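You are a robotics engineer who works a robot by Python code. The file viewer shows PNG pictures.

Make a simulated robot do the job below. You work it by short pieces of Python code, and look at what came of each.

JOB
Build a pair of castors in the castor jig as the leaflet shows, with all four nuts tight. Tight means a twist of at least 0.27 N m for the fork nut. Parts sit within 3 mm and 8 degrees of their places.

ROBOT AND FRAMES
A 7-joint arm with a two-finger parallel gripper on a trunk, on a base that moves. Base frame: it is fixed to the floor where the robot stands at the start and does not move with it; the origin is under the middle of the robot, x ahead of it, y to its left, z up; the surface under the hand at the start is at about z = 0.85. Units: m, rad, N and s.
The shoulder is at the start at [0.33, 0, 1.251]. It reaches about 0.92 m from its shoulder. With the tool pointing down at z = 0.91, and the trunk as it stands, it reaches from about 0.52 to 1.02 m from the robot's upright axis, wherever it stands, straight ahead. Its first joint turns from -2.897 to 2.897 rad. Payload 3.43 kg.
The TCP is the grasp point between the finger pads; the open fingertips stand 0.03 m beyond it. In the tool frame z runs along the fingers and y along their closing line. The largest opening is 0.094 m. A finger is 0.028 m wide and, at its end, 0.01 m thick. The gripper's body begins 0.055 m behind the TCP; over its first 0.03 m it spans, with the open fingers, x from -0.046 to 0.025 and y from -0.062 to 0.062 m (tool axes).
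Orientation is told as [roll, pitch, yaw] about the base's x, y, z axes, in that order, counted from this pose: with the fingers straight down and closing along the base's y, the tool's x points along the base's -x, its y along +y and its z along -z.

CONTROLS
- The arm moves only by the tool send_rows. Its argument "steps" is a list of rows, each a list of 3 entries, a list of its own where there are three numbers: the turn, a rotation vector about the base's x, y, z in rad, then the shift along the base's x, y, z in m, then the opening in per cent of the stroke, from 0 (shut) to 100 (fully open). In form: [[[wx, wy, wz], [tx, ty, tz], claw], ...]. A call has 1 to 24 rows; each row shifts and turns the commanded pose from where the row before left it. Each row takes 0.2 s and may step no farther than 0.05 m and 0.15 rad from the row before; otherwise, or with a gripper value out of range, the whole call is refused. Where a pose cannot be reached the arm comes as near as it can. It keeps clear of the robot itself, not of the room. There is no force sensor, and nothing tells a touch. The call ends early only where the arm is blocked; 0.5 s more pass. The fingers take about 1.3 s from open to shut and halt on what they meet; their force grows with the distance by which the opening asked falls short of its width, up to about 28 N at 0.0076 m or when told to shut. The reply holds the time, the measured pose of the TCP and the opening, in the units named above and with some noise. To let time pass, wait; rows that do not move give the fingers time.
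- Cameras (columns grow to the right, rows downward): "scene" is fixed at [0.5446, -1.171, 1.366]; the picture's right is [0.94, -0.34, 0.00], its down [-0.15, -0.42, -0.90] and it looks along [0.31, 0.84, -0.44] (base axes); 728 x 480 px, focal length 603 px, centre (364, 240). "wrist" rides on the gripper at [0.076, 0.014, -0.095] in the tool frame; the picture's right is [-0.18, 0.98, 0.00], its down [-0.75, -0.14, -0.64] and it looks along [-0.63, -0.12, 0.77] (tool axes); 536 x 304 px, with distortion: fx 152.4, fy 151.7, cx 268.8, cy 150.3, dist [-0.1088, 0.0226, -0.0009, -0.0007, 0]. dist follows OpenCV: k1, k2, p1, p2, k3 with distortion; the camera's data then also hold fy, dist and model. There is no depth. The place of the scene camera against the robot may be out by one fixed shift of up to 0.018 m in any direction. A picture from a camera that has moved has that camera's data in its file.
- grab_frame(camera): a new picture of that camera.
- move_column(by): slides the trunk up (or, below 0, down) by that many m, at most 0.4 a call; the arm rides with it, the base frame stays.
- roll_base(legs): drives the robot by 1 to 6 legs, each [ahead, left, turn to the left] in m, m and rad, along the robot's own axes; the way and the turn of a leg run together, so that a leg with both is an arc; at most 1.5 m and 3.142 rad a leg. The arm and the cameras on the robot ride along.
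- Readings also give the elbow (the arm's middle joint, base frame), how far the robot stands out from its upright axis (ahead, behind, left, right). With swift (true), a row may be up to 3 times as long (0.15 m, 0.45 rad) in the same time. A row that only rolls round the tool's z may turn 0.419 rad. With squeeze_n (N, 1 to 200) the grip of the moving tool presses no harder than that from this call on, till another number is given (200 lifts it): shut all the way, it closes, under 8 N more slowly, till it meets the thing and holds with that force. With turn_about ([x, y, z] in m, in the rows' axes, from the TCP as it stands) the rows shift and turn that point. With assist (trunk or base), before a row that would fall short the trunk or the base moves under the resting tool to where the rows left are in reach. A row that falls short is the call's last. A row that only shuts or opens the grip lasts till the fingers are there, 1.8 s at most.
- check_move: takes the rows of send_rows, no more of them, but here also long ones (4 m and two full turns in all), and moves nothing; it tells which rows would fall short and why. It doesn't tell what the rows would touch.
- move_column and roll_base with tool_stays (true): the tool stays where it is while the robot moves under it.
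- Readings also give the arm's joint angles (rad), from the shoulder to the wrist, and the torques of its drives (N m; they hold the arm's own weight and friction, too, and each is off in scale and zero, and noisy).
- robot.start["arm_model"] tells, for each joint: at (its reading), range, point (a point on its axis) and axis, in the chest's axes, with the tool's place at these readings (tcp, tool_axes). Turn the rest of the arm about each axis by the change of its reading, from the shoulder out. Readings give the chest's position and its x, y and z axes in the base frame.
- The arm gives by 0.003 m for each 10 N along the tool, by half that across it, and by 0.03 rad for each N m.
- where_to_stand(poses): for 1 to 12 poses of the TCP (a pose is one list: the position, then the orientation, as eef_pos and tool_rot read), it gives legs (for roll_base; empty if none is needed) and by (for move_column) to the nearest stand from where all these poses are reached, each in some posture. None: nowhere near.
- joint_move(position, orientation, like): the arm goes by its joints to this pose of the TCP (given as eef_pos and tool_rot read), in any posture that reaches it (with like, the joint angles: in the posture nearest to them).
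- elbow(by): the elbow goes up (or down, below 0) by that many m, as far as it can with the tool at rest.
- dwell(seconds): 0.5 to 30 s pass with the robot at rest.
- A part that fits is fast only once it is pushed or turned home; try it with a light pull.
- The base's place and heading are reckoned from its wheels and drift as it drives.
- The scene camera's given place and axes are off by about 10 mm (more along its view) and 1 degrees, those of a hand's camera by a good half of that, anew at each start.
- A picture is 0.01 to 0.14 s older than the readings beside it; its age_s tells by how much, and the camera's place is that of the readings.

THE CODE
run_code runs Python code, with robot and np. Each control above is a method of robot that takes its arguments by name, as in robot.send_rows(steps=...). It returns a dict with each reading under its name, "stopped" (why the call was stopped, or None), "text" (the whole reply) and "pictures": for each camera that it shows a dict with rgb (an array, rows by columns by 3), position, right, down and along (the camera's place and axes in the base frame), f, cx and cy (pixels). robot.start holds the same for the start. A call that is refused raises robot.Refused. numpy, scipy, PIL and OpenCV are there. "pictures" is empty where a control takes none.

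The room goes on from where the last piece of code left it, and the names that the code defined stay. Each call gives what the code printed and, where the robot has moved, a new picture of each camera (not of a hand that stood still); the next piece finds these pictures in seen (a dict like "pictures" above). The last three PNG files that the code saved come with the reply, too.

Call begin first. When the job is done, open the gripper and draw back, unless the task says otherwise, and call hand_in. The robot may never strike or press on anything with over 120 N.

Request:
begin()

```text
The code runs in /workdir/runs/start0.
t: 0.0
eef_pos: [0.6156, 0.2253, 1.1661]
tool_rot: [0.001, 0.0, -0.001]
gripper_width: 0.094
joint angles: [-1.59, 1.463, 1.134, 2.018, -1.663, -2.011, -0.424]
joint torques: [0.67, 14.77, -7.73, -0.68, -0.66, -0.05, 0.01]
elbow: [0.3567, 0.371, 1.2267]
trunk travel left (down, up): [-0.446, 0.164]
robot x, y, heading: [0.0043, 0.0001, 0.001]
stands out: [0.695, 0.45, 0.44, 0.29]
chest position: [0.3302, 0.0004, 1.2494]
chest axes: [[1.0, 0.0, -0.0001], [0.0, 1.0, -0.0001], [0.0001, 0.0001, 1.0]]
at 0 s; pictures: scene, wrist
```

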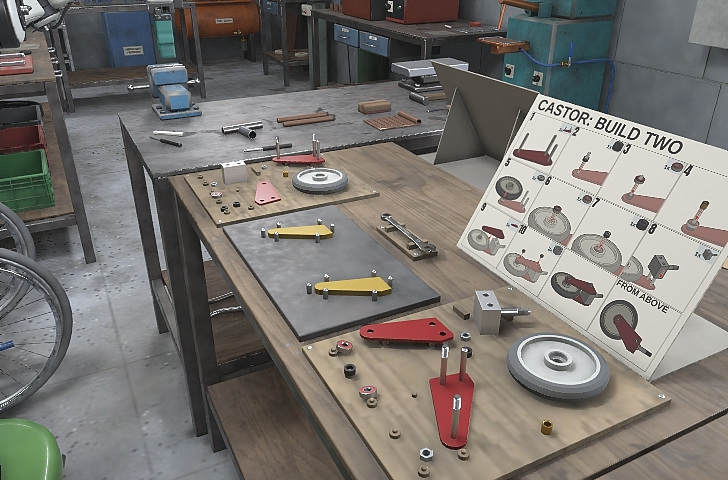

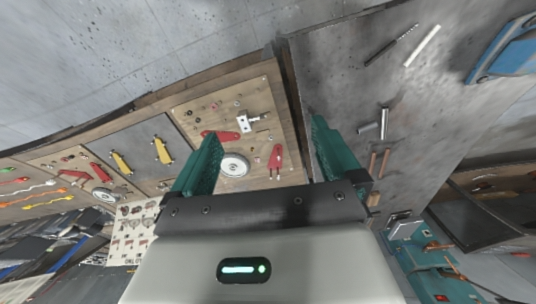

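```python
import os, json
from PIL import Image
print(os.getcwd(), os.listdir('.'))
s=robot.start
for k,v in s.items():
    if k!='pictures': print(k, v)
for c,p in s['pictures'].items():
    print(c,{k:(v if k!='rgb' else v.shape) for k,v in p.items()})
im=Image.fromarray(s['pictures']['scene']['rgb'])
im.crop((440,70,728,400)).resize((1152,1320),Image.LANCZOS).save('leaf.png')
im.crop((290,270,690,480)).resize((1600,840),Image.LANCZOS).save('tray1.png')
im.crop((170,120,470,340)).resize((1500,1100),Image.LANCZOS).save('tray2.png')
print([m for m in dir(robot) if not m.startswith('_')])
```

```text
/workdir/runs/start0 ['now.json', '.link', '.new', '.mark', '.shown', 'printed.txt', 'pics']
stopped None
text t: 0.0
eef_pos: [0.6156, 0.2253, 1.1661]
tool_rot: [0.001, 0.0, -0.001]
gripper_width: 0.094
joint angles: [-1.59, 1.463, 1.134, 2.018, -1.663, -2.011, -0.424]
joint torques: [0.67, 14.77, -7.73, -0.68, -0.66, -0.05, 0.01]
elbow: [0.3567, 0.371, 1.2267]
trunk travel left (down, up): [-0.446, 0.164]
robot x, y, heading: [0.0043, 0.0001, 0.001]
stands out: [0.695, 0.45, 0.44, 0.29]
chest position: [0.3302, 0.0004, 1.2494]
chest axes: [[1.0, 0.0, -0.0001], [0.0, 1.0, -0.0001], [0.0001, 0.0001, 1.0]]
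t 0.0
eef_pos [0.6156, 0.2253, 1.1661]
tool_rot [0.001, 0.0, -0.001]
gripper_width 0.094
joint angles [-1.59, 1.463, 1.134, 2.018, -1.663, -2.011, -0.424]
joint torques [0.67, 14.77, -7.73, -0.68, -0.66, -0.05, 0.01]
elbow [0.3567, 0.371, 1.2267]
trunk travel left (down, up) [-0.446, 0.164]
robot x, y, heading [0.0043, 0.0001, 0.001]
stands out [0.695, 0.45, 0.44, 0.29]
chest position [0.3302, 0.0004, 1.2494]
chest axes [[1.0, 0.0, -0.0001], [0.0, 1.0, -0.0001], [0.0001, 0.0001, 1.0]]
arm_model {'at': [-1.59034, 1.46276, 1.13481, 2.0176, -1.66417, -2.00992, -0.42429], 'range': [[-2.86234, 2.86234], [-1.15192, 2.16421], [-2.56563, 2.56563], [0.03491, 2.56563], [-2.86234, 2.86234], [-2.00713, 2.00713], [-3.00197, 3.00197]], 'point': [[-0.0002, -0.0002, 0.1003], [-0.0002, -0.0002, 0.0003], [-0.0023, 0.1105, -0.0117], [0.0266, 0.371, -0.0239], [0.1274, 0.3664, 0.024], [0.2854, 0.2242, 0.1191], [0.2854, 0.2242, 0.0491]], 'axis': [[0.0001, 0.0001, -1.0], [0.9998, 0.0196, 0.0001], [-0.0194, 0.994, -0.1077], [0.4242, -0.0893, -0.9011], [0.8249, -0.3724, 0.4253], [-0.4115, -0.9114, 0.0], [0.0, 0.0, -1.0]], 'slides': [False, False, False, False, False, False, False], 'tcp': [0.2854, 0.2242, -0.0859], 'tool_axes': [[-1.0, -0.0002, 0.0], [-0.0002, 1.0, 0.0], [0.0, 0.0, -1.0]]}
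scene {'position': array([ 0.5446, -1.171 ,  1.366 ]), 'right': array([ 0.9394, -0.3427,  0.    ]), 'down': array([-0.1522, -0.4171, -0.896 ]), 'along': array([ 0.3071,  0.8417, -0.444 ]), 'f': 603.3, 'cx': 364.0, 'cy': 240.0, 'age_s': 0.134, 'rgb': (480, 728, 3)}
wrist {'position': array([0.5399, 0.2385, 1.2611]), 'right': array([ 1.848e-01,  9.827e-01, -1.000e-04]), 'down': array([ 0.754 , -0.1417,  0.6415]), 'along': array([ 0.6304, -0.1186, -0.7671]), 'f': 152.4, 'cx': 268.8, 'cy': 150.3, 'fy': 151.7, 'dist': array([-0.1088,  0.0226, -0.0009, -0.0007,  0.    ]), 'model': 'radial', 'age_s': 0.131, 'rgb': (304, 536, 3)}
['Refused', 'start']
at 0 s; pictures: leaf.png, tray1.png, tray2.png
```

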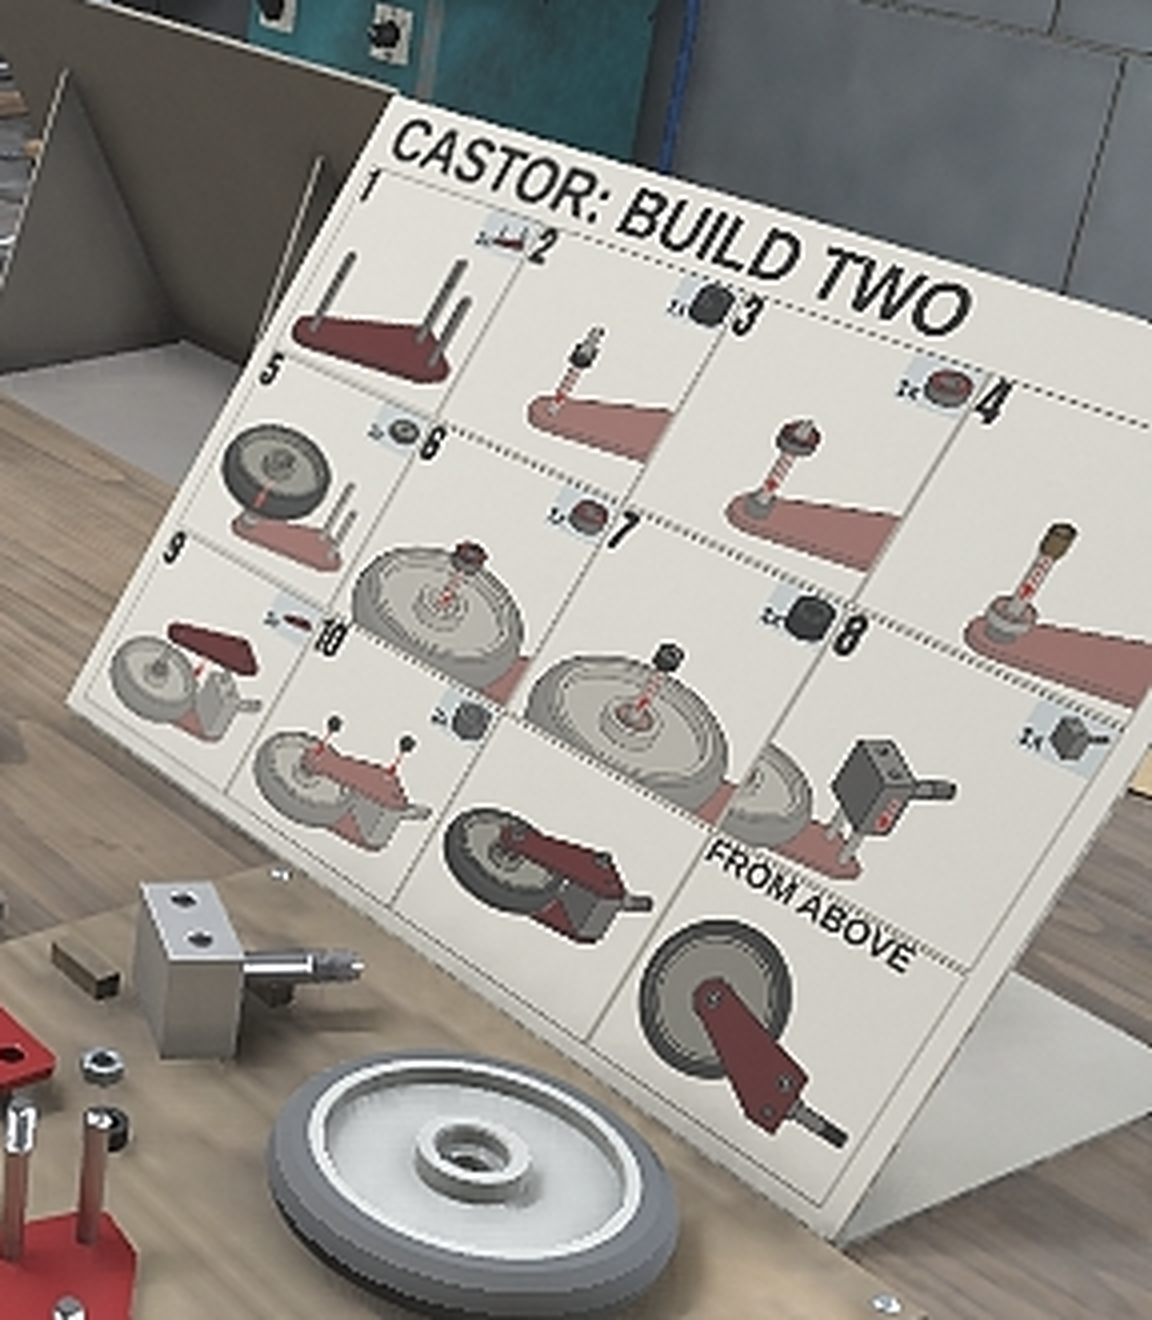

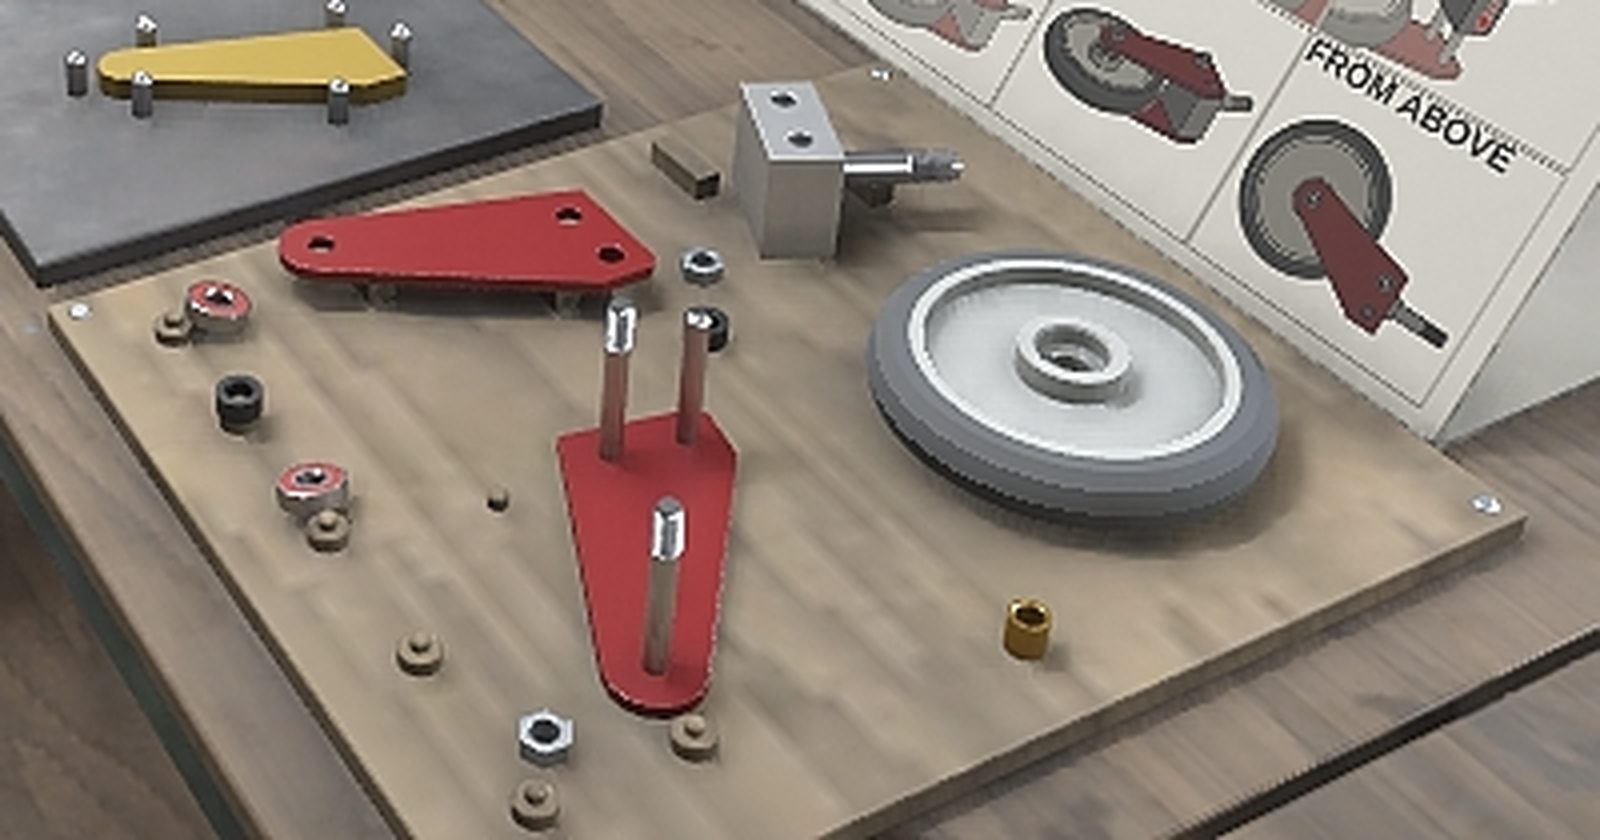

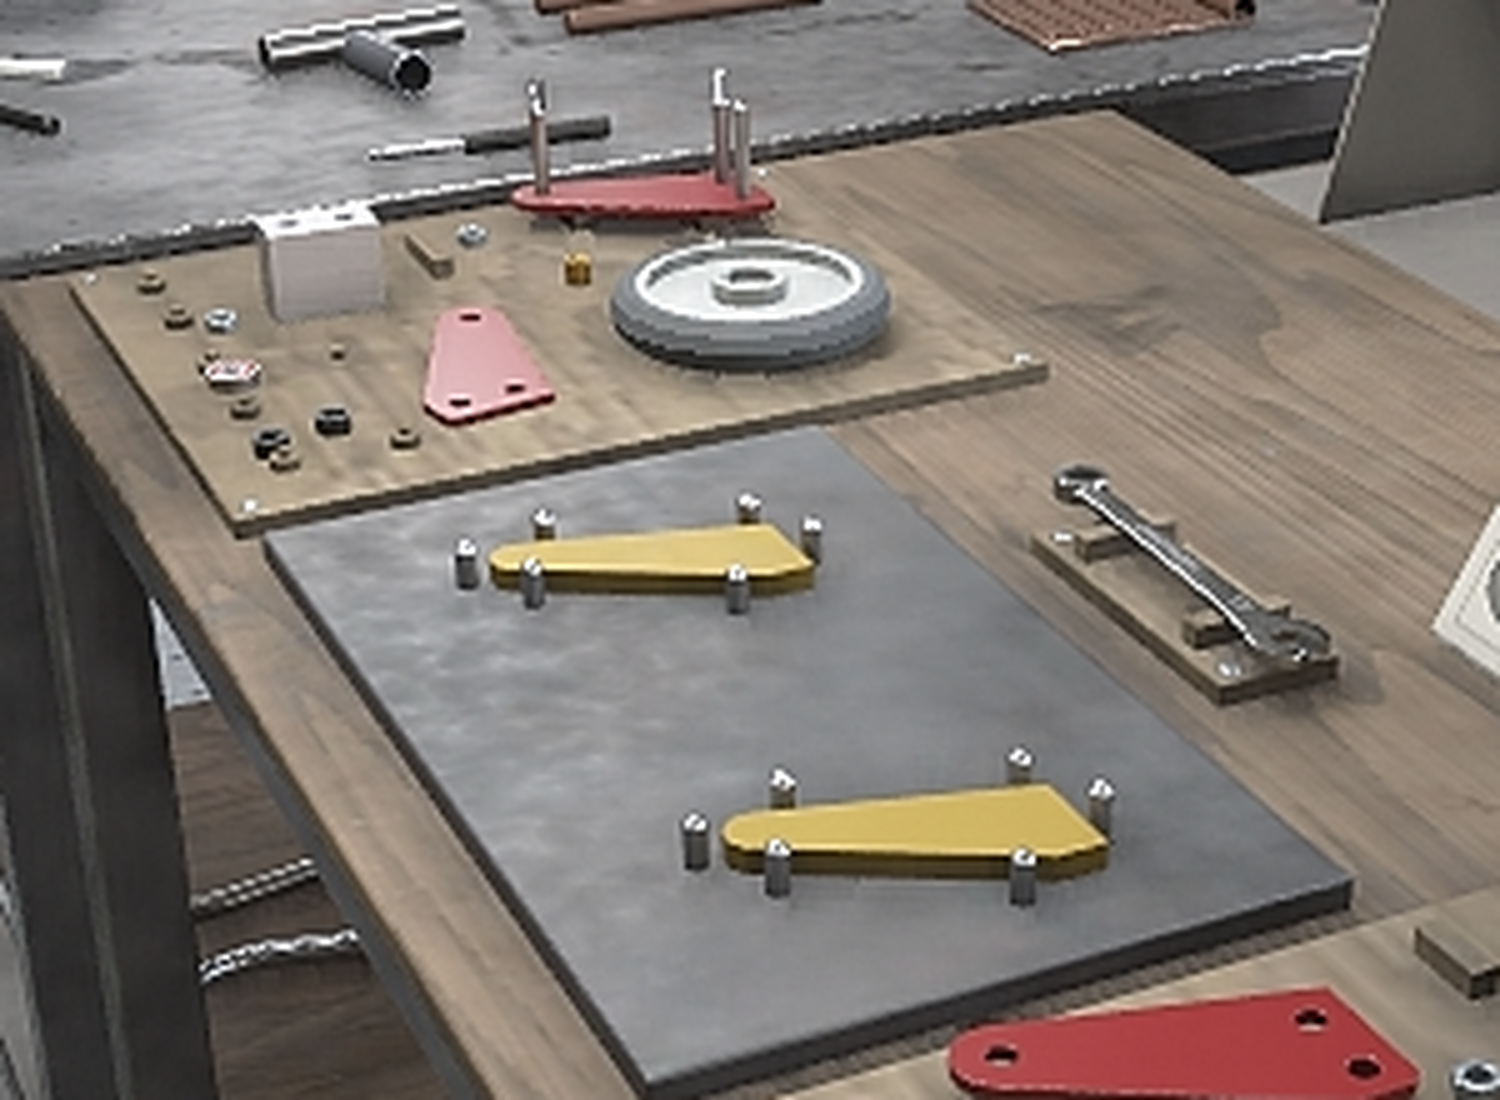

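```python
import time, cv2
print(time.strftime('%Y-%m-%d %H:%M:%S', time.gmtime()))
fr=[]
for i in range(8):
    r=robot.grab_frame(camera='scene')
    fr.append(r['pictures']['scene']['rgb'].astype(np.float32))
print(r.keys(), r['text'])
print([float(np.abs(f-fr[0]).mean()) for f in fr])
scene0=np.mean(fr,0)
SC=r['pictures']['scene']
def up(img,box,k,name=None,interp=cv2.INTER_CUBIC):
    x0,y0,x1,y1=box
    o=cv2.resize(np.asarray(img,np.float32)[y0:y1,x0:x1],None,fx=k,fy=k,interpolation=interp)
    o=np.clip(o,0,255).astype(np.uint8)
    if name: Image.fromarray(o).save(name)
    return o
# leaflet rectification
src=np.float32([[440+392/4,70+95/4],[728+47,70+430/4-16],[440+836/4,70+1246/4],[440+66/4,70+706/4]])
dst=np.float32([[0,0],[1600,0],[1600,1300],[0,1300]])
H=cv2.getPerspectiveTransform(src,dst)
o=cv2.warpPerspective(scene0,H,(1600,1300),flags=cv2.INTER_CUBIC)
Image.fromarray(np.clip(o,0,255).astype(np.uint8)).save('leaf.png')
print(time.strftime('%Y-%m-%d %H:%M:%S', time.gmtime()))
```

```text
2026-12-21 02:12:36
dict_keys(['stopped', 'text', 'taken', 'pictures']) taken
[0.0, 0.7985348105430603, 0.7973500490188599, 0.7973366975784302, 0.7967586517333984, 0.7985367178916931, 0.7971249222755432, 0.7982142567634583]
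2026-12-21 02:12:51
at 0 s; pictures: leaf.png
```

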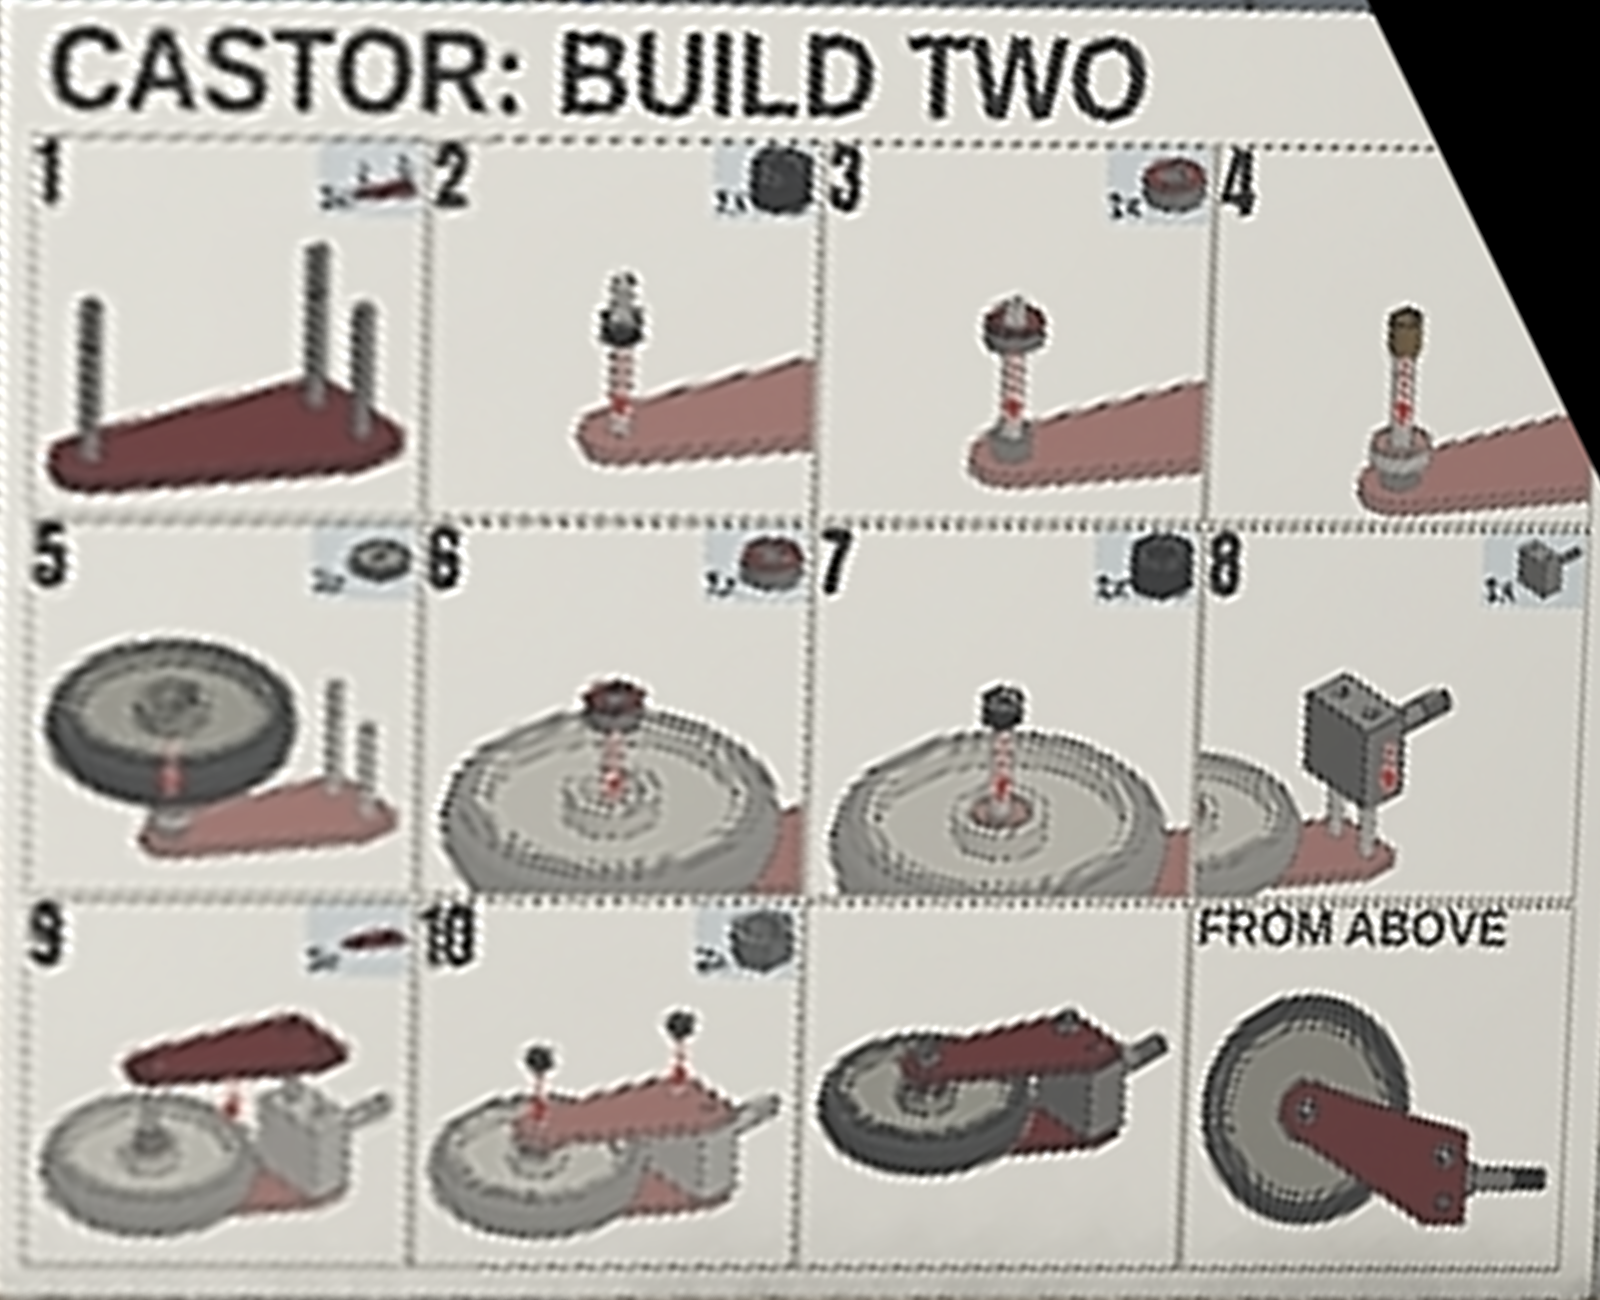

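```python
from scipy.spatial.transform import Rotation as Rot
np.set_printoptions(precision=4, suppress=True, linewidth=160)
def camR(p): return np.stack([p['right'],p['down'],p['along']],1)
def ray0(p,u,v):
    if 'dist' in p:
        K=np.array([[p['f'],0,p['cx']],[0,p['fy'],p['cy']],[0,0,1.]])
        xy=cv2.undistortPointsIter(np.array([[[u,v]]],np.float64),K,np.array(p['dist']),None,None,(3,100,1e-9))[0,0]
    else: xy=np.array([(u-p['cx'])/p['f'],(v-p['cy'])/p['f']])
    d=camR(p)@np.array([xy[0],xy[1],1]); return np.array(p['position']),d/np.linalg.norm(d)
def onz(p,u,v,z):
    o,d=ray0(p,u,v); return o+d*(z-o[2])/d[2]
pts={'trayR FL screw':(290+80/4,270+311/4),'trayR BL':(290+880/4,270+74/4),'trayR BR':(290+1486/4,270+503/4),
'trayL corner FL':(170+90/5,120+278/5),'trayL FR':(170+250/5,120+505/5),'trayL BR':(170+1022/5,120+358/5),'trayL BL':(170+762/5,120+173/5),
'jig FL':(170+265/5,120+535/5),'jig FR':(170+645/5,120+1085/5),'jig BR':(170+1352/5,120+880/5),'jig BL':(170+815/5,120+425/5),
'wheelR':(290+1070/4,270+345/4),'wheelL':(170+750/5,120+278/5),'spanner1':(170+1080/5,120+485/5),'spanner2':(170+1300/5,120+635/5),
'leaf1':(440+66/4,70+706/4),'leaf2':(440+836/4,70+1246/4),'table FL':(171,177),'table edge':(360,480)}
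for k,(u,v) in pts.items(): print(k,onz(SC,u,v,0.86))
W=robot.start['pictures']['wrist']
up(W['rgb'],(0,40,360,280),4,'w.png')
print(onz(W,234,166,0.88))
```

```text
trayR FL screw [ 0.7087 -0.5026  0.86  ]
trayR BL [ 1.0567 -0.4599  0.86  ]
trayR BR [ 1.0924 -0.7476  0.86  ]
trayL corner FL [0.6162 0.2615 0.86  ]
trayL FR [ 0.6513 -0.0311  0.86  ]
trayL BR [1.0008 0.011  0.86  ]
trayL BL [0.9656 0.3037 0.86  ]
jig FL [ 0.6528 -0.062   0.86  ]
jig FR [ 0.7007 -0.4727  0.86  ]
jig BR [ 0.94   -0.4419  0.86  ]
jig BL [ 0.8901 -0.0306  0.86  ]
wheelR [ 1.0198 -0.6365  0.86  ]
wheelL [0.9148 0.1526 0.86  ]
spanner1 [ 0.9732 -0.1276  0.86  ]
spanner2 [ 0.999  -0.2808  0.86  ]
leaf1 [ 1.046  -0.2958  0.86  ]
leaf2 [ 1.0978 -0.7208  0.86  ]
table FL [0.577  0.2655 0.86  ]
table edge [ 0.6965 -0.7424  0.86  ]
[0.9027 0.043  0.88  ]
at 0 s; pictures: w.png
```

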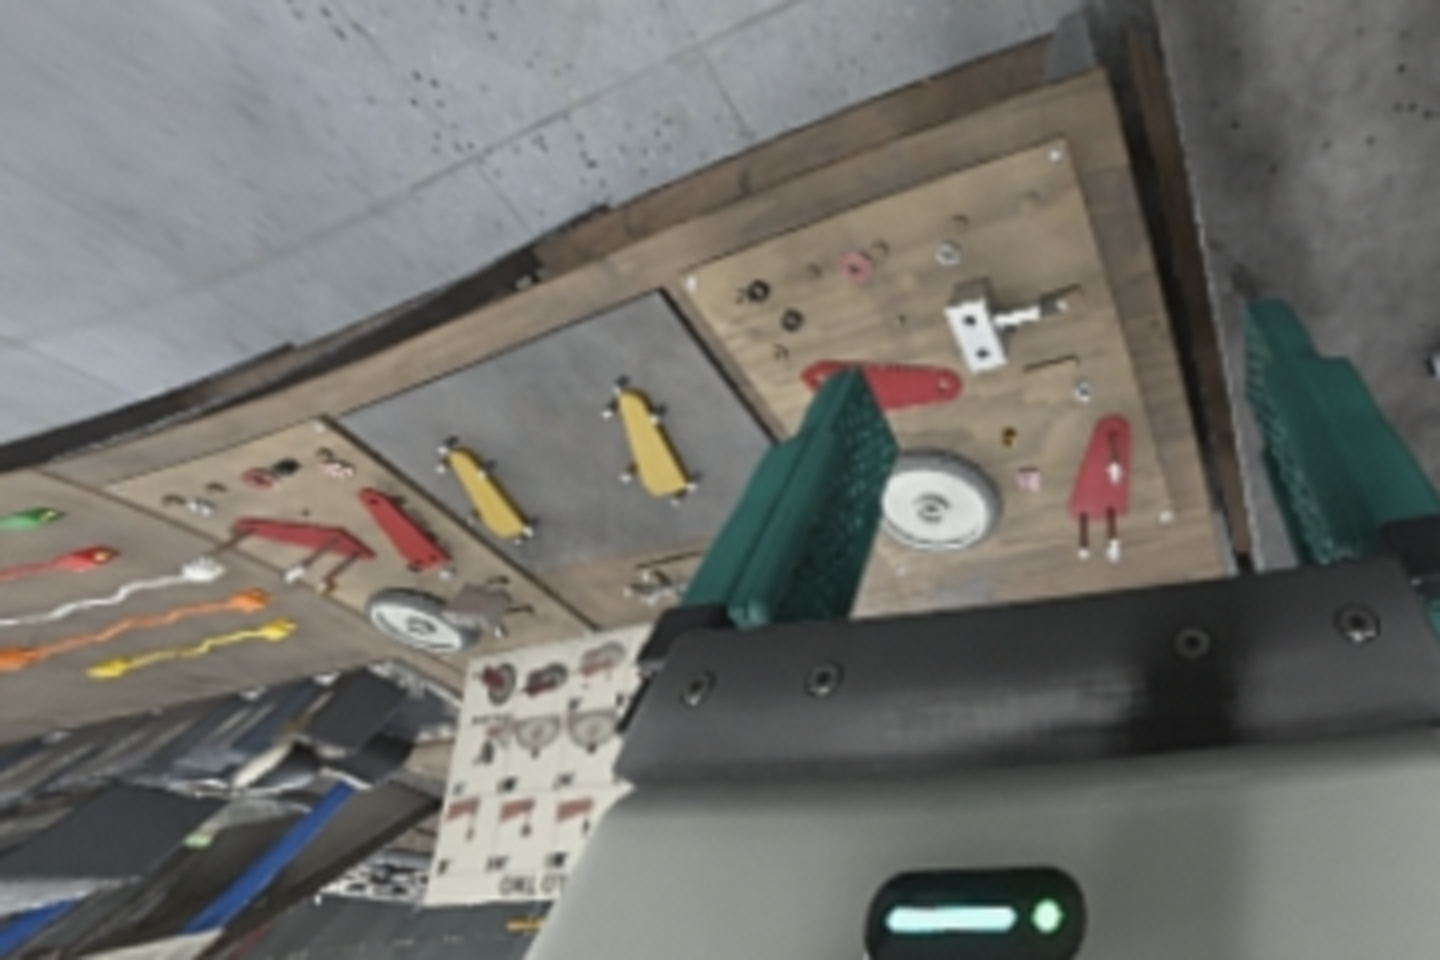

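```python
t0=time.time()
for i in range(4):
    r=robot.grab_frame(camera='wrist'); p=r['pictures']['wrist']
    print(p['position'],p['right'],p['down'],p['along'],p['age_s'])
print(time.time()-t0); t0=time.time()
for i in range(5):
    r=robot.dwell(seconds=0.5)
    print(r['t'],r['eef_pos'],r['tool_rot'],r['gripper_width'],r['joint angles'],r['joint torques'])
print(time.time()-t0)
print(r.keys())
print(open('now.json').read()[:1500])
print(robot.where_to_stand(poses=[[0.9,0.17,0.9,0,0,0],[0.65,0.1,0.9,0,0,0],[1.0,-0.66,0.9,0,0,0],[0.75,-0.7,0.9,0,0,0],[0.75,-0.25,0.9,0,0,0]])['text'])
```

```text
[0.5399 0.2385 1.2611] [ 0.1848  0.9827 -0.0001] [ 0.754  -0.1417  0.6415] [ 0.6304 -0.1186 -0.7671] 0.131
[0.5399 0.2385 1.2611] [ 0.1848  0.9827 -0.0001] [ 0.754  -0.1417  0.6415] [ 0.6304 -0.1186 -0.7671] 0.131
[0.5399 0.2385 1.2611] [ 0.1848  0.9827 -0.0001] [ 0.754  -0.1417  0.6415] [ 0.6304 -0.1186 -0.7671] 0.131
[0.5399 0.2385 1.2611] [ 0.1848  0.9827 -0.0001] [ 0.754  -0.1417  0.6415] [ 0.6304 -0.1186 -0.7671] 0.131
6.110076189041138
0.5 [0.6156, 0.2253, 1.1661] [0.001, 0.0, -0.001] 0.094 [-1.59, 1.463, 1.134, 2.018, -1.665, -2.011, -0.424] [0.62, 14.89, -7.63, -0.67, -0.65, -0.04, 0.02]
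1.0 [0.6156, 0.2253, 1.1661] [0.001, 0.0, -0.001] 0.094 [-1.59, 1.463, 1.134, 2.018, -1.663, -2.011, -0.424] [0.55, 14.84, -7.57, -0.74, -0.66, -0.04, 0.01]
1.5 [0.6156, 0.2253, 1.1661] [0.001, 0.0, -0.001] 0.094 [-1.59, 1.463, 1.134, 2.018, -1.663, -2.011, -0.424] [0.62, 14.87, -7.72, -0.73, -0.66, -0.03, 0.01]
2.0 [0.6156, 0.2253, 1.1661] [0.001, 0.0, -0.001] 0.094 [-1.59, 1.463, 1.134, 2.018, -1.663, -2.011, -0.424] [0.58, 14.72, -7.61, -0.79, -0.66, -0.04, 0.02]
2.5 [0.6156, 0.2253, 1.1661] [0.001, 0.0, -0.001] 0.094 [-1.59, 1.463, 1.134, 2.018, -1.663, -2.011, -0.424] [0.59, 14.88, -7.63, -0.64, -0.65, -0.02, 0.01]
2.532548427581787
dict_keys(['stopped', 'text', 't', 'eef_pos', 'tool_rot', 'gripper_width', 'joint angles', 'joint torques', 'elbow', 'trunk travel left (down, up)', 'robot x, y, heading', 'stands out', 'chest position', 'chest axes', 'pictures'])
{"scene": "pics/001_scene", "wrist": "pics/001_wrist"}
legs: [[0.225, -0.3, 0.0]]
by: 0.0
at 3 s; pictures: scene, wrist
```

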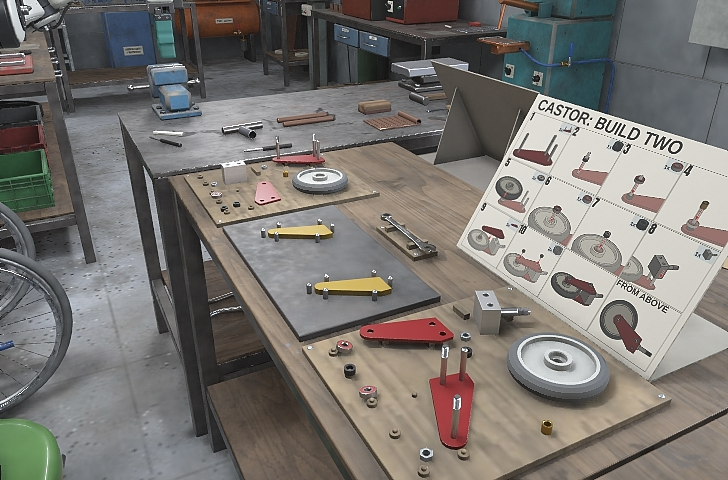

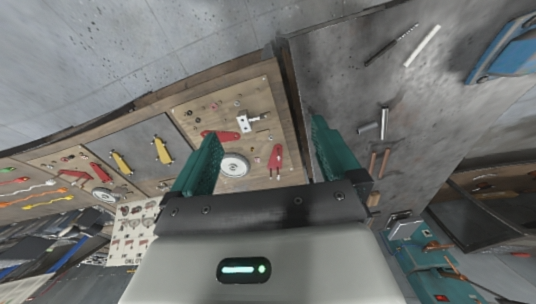

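```python
import pickle
R0=np.diag([-1.,1,-1])
def Rrpy(r): return Rot.from_euler('xyz',r).as_matrix()@R0
def Ryaw(y): return Rrpy([0,0,y])
W0=robot.start['pictures']['wrist']
def orth(M):
    U,S,Vt=np.linalg.svd(M); return U@Vt
# nominal mount from the start (tool taken as exactly down)
Rm=orth(R0.T@orth(camR(W0))); tm=np.array([0.076,0.014,-0.095])
def toolpose(p):
    R=orth(camR(p))@Rm.T; return np.array(p['position'])-R@tm, R
class S: pass
st=S(); st.p=np.array([0.6159,0.2245,1.1661]); st.R=R0.copy(); st.claw=100.; st.last=None; st.log=[]; st.sq=None
def rpy(R): return Rot.from_matrix(R@R0.T).as_euler('xyz')
def send(rows,**kw):
    r=robot.send_rows(steps=rows,**kw)
    for w,t,c in rows:
        st.p=st.p+np.array(t); st.R=Rot.from_rotvec(w).as_matrix()@st.R; st.claw=c
    st.last=r
    if r['stopped']: print('STOPPED',r['stopped'],r['text'])
    return r
def mkrows(p,R,claw=None,v=0.04,w=0.12,p0=None,Rs=None,nmin=1):
    p0=st.p if p0 is None else p0; Rs=st.R if Rs is None else Rs
    claw=st.claw if claw is None else claw
    d=np.array(p)-p0; rv=Rot.from_matrix(R@Rs.T).as_rotvec()
    n=int(max(nmin,np.ceil(np.linalg.norm(d)/v-1e-9),np.ceil(np.linalg.norm(rv)/w-1e-9)))
    return [[(rv/n).tolist(),(d/n).tolist(),float(claw)] for i in range(n)]
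def go(p=None,yaw=None,R=None,claw=None,v=0.04,w=0.12,hold=0,**kw):
    p=st.p if p is None else np.array(p,float)
    if R is None: R=st.R if yaw is None else Ryaw(yaw)
    rows=mkrows(p,R,claw,v,w)
    rows+= [[[0,0,0],[0,0,0],rows[-1][2]]]*hold
    for i in range(0,len(rows),24):
        r=send(rows[i:i+24],**kw)
        if r['stopped']: break
    return r
def show(r=None):
    r=r or st.last
    s='cmd %s %s | eef %s %s w %.4f'%(st.p,rpy(st.R),r['eef_pos'],r['tool_rot'],r['gripper_width'])
    if 'wrist' in r['pictures']:
        p,R=toolpose(r['pictures']['wrist']); s+=' | cam %s %s'%(p,rpy(R))
    print(s); print('   q',r['joint angles'],'tq',r['joint torques'],'elb',r['elbow'],'ch',r['chest position'])
rows=mkrows([0.66,0.0,1.12],Ryaw(-1.5))
print(robot.check_move(steps=rows)['text'])
r=go([0.66,0.0,1.12],-1.5); show(); print(r['text'])
up(r['pictures']['wrist']['rgb'],(0,0,536,304),3,'w.png');
```

```text
would fall short: row 1, 2, 3, 4, 5, 6, 7, 8, 9, 10, 11, 12, 13 (row 1: the arm would meet the robot's body; short by 0.009 m and 0.052 rad; another posture of the arm reaches the last pose; with assist the robot looks for a place from which the rows are in reach)
cmd [0.66 0.   1.12] [ 0.   0.  -1.5] | eef [0.6168, 0.2152, 1.1628] [0.0, 0.0, -0.059] w 0.0940
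   q [-1.573, 1.457, 1.136, 2.033, -1.665, -2.009, -0.394] tq [0.76, 14.66, -7.59, -0.66, -0.71, 0.01, -0.01] elb [0.364, 0.369, 1.2255] ch [0.3302, 0.0003, 1.2494]
t: 3.2
eef_pos: [0.6168, 0.2152, 1.1628]
tool_rot: [0.0, 0.0, -0.059]
gripper_width: 0.094
joint angles: [-1.573, 1.457, 1.136, 2.033, -1.665, -2.009, -0.394]
joint torques: [0.76, 14.66, -7.59, -0.66, -0.71, 0.01, -0.01]
elbow: [0.364, 0.369, 1.2255]
out of reach, approached as far as the arm can: row 1 (row 1: the arm would meet the robot's body; short by 0.009 m and 0.052 rad)
joints allow a turn about the tool's z of: [3.316, 0.0]
trunk travel left (down, up): [-0.446, 0.164]
robot x, y, heading: [0.0043, 0.0001, 0.001]
stands out: [0.699, 0.45, 0.441, 0.29]
chest position: [0.3302, 0.0003, 1.2494]
chest axes: [[1.0, 0.0, -0.0002], [0.0, 1.0, -0.0001], [0.0002, 0.0001, 1.0]]
Traceback (most recent call last):
  File "code5", line 47, in <module>
    up(r['pictures']['wrist']['rgb'],(0,0,536,304),3,'w.png');
       ~~~~~~~~~~~~~^^^^^^^^^
KeyError: 'wrist'
at 3 s; pictures: scene, wrist
```

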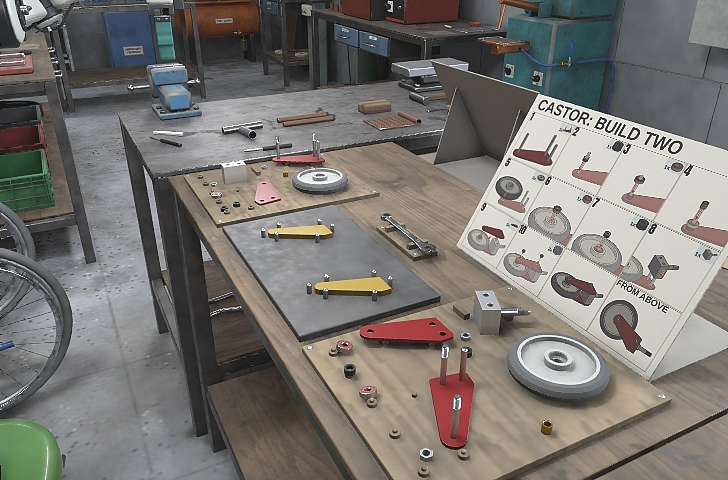

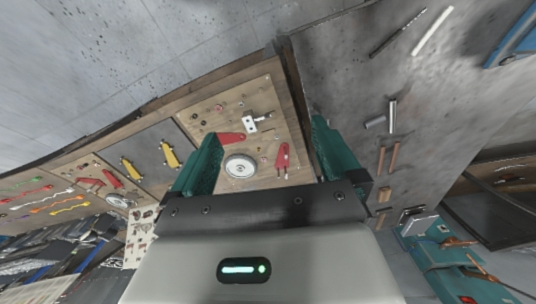

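```python
def grab(c='wrist'):
    return robot.grab_frame(camera=c)['pictures'][c]
def sync():
    p=grab(); st.p,st.R=toolpose(p); return p
class Short(Exception): pass
def chk(rows):
    t=robot.check_move(steps=rows)['text']; return t
def send(rows,check=True,**kw):
    if check:
        t=chk(rows)
        if 'would fall short' in t: raise Short(t)
    r=robot.send_rows(steps=rows,**kw)
    for w,t,c in rows:
        st.p=st.p+np.array(t); st.R=Rot.from_rotvec(w).as_matrix()@st.R; st.claw=c
    st.last=r
    if r['stopped'] or 'out of reach' in r['text']:
        print('STOPPED',r['stopped'],r['text']); sync(); raise Short('stopped')
    return r
sync(); print(st.p,rpy(st.R))
for tgt,y in [([0.8,0.1,1.0],0),([0.8,-0.15,1.0],0),([0.8,-0.15,0.92],0)]:
    rows=mkrows(tgt,Ryaw(y),v=1,w=1)
    print(tgt,chk(rows))
    for sg in (1,-1):
        print('  ',sg,chk(rows+[[[0,0,0.25*sg],[0,0,0],100]]*20))
```

```text
[0.6179 0.2164 1.1647] [ 0.0003 -0.0027 -0.0601]
[0.8, 0.1, 1.0] every row is in reach
   1 would fall short: row 12, 13, 14, 15, 16, 17, 18, 19, 20, 21 (row 12: joint 6, 7 at its end (1 is at the shoulder); short by 0.001 m and 0.175 rad; another posture of the arm reaches the last pose; with assist the robot looks for a place from which the rows are in reach)
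   -1 would fall short: row 16, 17, 18, 19, 20, 21 (row 16: joint 7 at its end (1 is at the shoulder); short by 0.0 m and 0.157 rad; another posture of the arm reaches the last pose; with assist the robot looks for a place from which the rows are in reach)
[0.8, -0.15, 1.0] every row is in reach
   1 would fall short: row 10, 11, 12, 13, 14, 15, 16, 17, 18, 19, 20, 21 (row 10: joint 6, 7 at its end (1 is at the shoulder); short by 0.002 m and 0.157 rad; another posture of the arm reaches the last pose; with assist the robot looks for a place from which the rows are in reach)
   -1 would fall short: row 18, 19, 20, 21 (row 18: joint 7 at its end (1 is at the shoulder); short by 0.002 m and 0.14 rad; another posture of the arm reaches the last pose; with assist the robot looks for a place from which the rows are in reach)
[0.8, -0.15, 0.92] every row is in reach
   1 would fall short: row 11, 12, 13, 14, 15, 16, 17, 18, 19, 20, 21 (row 11: joint 6, 7 at its end (1 is at the shoulder); short by 0.001 m and 0.227 rad; another posture of the arm reaches the last pose; with assist the robot looks for a place from which the rows are in reach)
   -1 would fall short: row 18, 19, 20, 21 (row 18: joint 7 at its end (1 is at the shoulder); short by 0.002 m and 0.14 rad; another posture of the arm reaches the last pose; with assist the robot looks for a place from which the rows are in reach)
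at 3 s; pictures: scene, wrist
```

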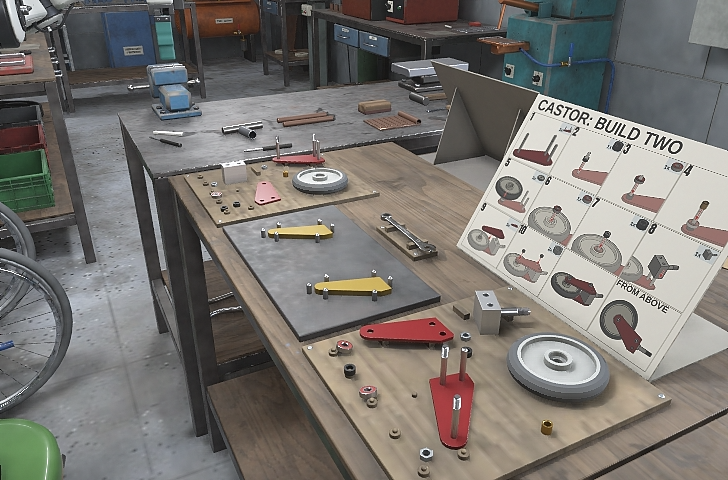

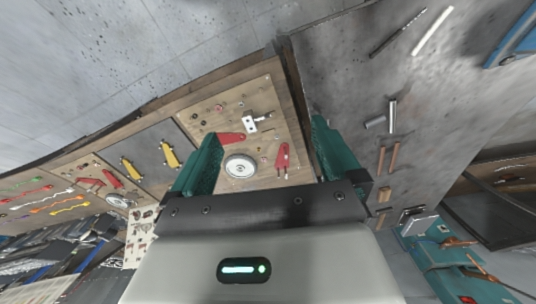

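```python
def snap(tag=None):
    p=grab(); r=st.last
    d=dict(pic=p,cmd=(st.p.copy(),st.R.copy()),read={k:v for k,v in r.items() if k!='pictures'},tag=tag)
    d['tp'],d['tR']=toolpose(p)
    st.log.append(d)
    print('#%d cmd %s %s | eef-cmd %s %s w %.4f | cam-cmd %s %s'%(len(st.log)-1,st.p,rpy(st.R),(np.array(r['eef_pos'])-st.p)*1e3,Rot.from_matrix(Rrpy(r['tool_rot'])@st.R.T).as_rotvec()*1e3,r['gripper_width'],(d['tp']-st.p)*1e3,Rot.from_matrix(d['tR']@st.R.T).as_rotvec()*1e3))
    return d
np.set_printoptions(precision=4, suppress=True, linewidth=200)
r=go([0.78,0.1,1.05],0,hold=2); d=snap(); show()
st.last=robot.dwell(seconds=1); d=snap(); show()
up(d['pic']['rgb'],(0,0,536,304),3,'w.png');
r=go([0.76,-0.1,1.05],-1.5,hold=2); d=snap(); show()
up(d['pic']['rgb'],(0,0,536,304),3,'w2.png');
```

```text
#0 cmd [0.78 0.1  1.05] [-0.  0.  0.] | eef-cmd [ 0.4 -0.6 -1.5] [-0.994  6.001 -1.997] w 0.0940 | cam-cmd [ 0.8976 -0.7944 -0.371 ] [-1.3621  5.1515 -0.8549]
cmd [0.78 0.1  1.05] [-0.  0.  0.] | eef [0.7804, 0.0994, 1.0485] [-0.001, 0.006, -0.002] w 0.0940
   q [-1.091, 1.415, 1.421, 1.731, -1.443, -1.747, -0.616] tq [0.6, 16.04, -9.1, 1.03, -0.69, -0.02, 0.02] elb [0.5333, 0.3101, 1.2008] ch [0.3308, 0.0004, 1.254]
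#1 cmd [0.78 0.1  1.05] [-0.  0.  0.] | eef-cmd [ 0.2 -0.4 -1.4] [-1.994  4.003 -2.996] w 0.0940 | cam-cmd [ 0.7415 -0.6238 -0.2319] [-1.5832  4.6749 -0.9647]
cmd [0.78 0.1  1.05] [-0.  0.  0.] | eef [0.7802, 0.0996, 1.0486] [-0.002, 0.004, -0.003] w 0.0940
   q [-1.093, 1.414, 1.419, 1.731, -1.443, -1.747, -0.614] tq [0.58, 16.4, -8.99, 0.93, -0.71, -0.06, 0.02] elb [0.5333, 0.3101, 1.2008] ch [0.3308, 0.0004, 1.254]
#2 cmd [ 0.76 -0.1   1.05] [ 0.  -0.  -1.5] | eef-cmd [-1.2 -2.   0.4] [ 6.9827  0.4917 -1.    ] w 0.0940 | cam-cmd [ 0.802  -1.2703 -0.4358] [ 4.5066  1.0786 -0.0838]
cmd [ 0.76 -0.1   1.05] [ 0.  -0.  -1.5] | eef [0.7588, -0.102, 1.0504] [0.0, 0.007, -1.501] w 0.0940
   q [-0.675, 1.475, 1.466, 1.803, -1.497, -1.702, 0.382] tq [0.23, 15.46, -9.13, 0.94, -0.65, 0.07, -0.04] elb [0.6431, 0.2032, 1.2183] ch [0.3311, -0.0003, 1.2484]
at 9 s; pictures: scene, wrist, w.png, w2.png
```

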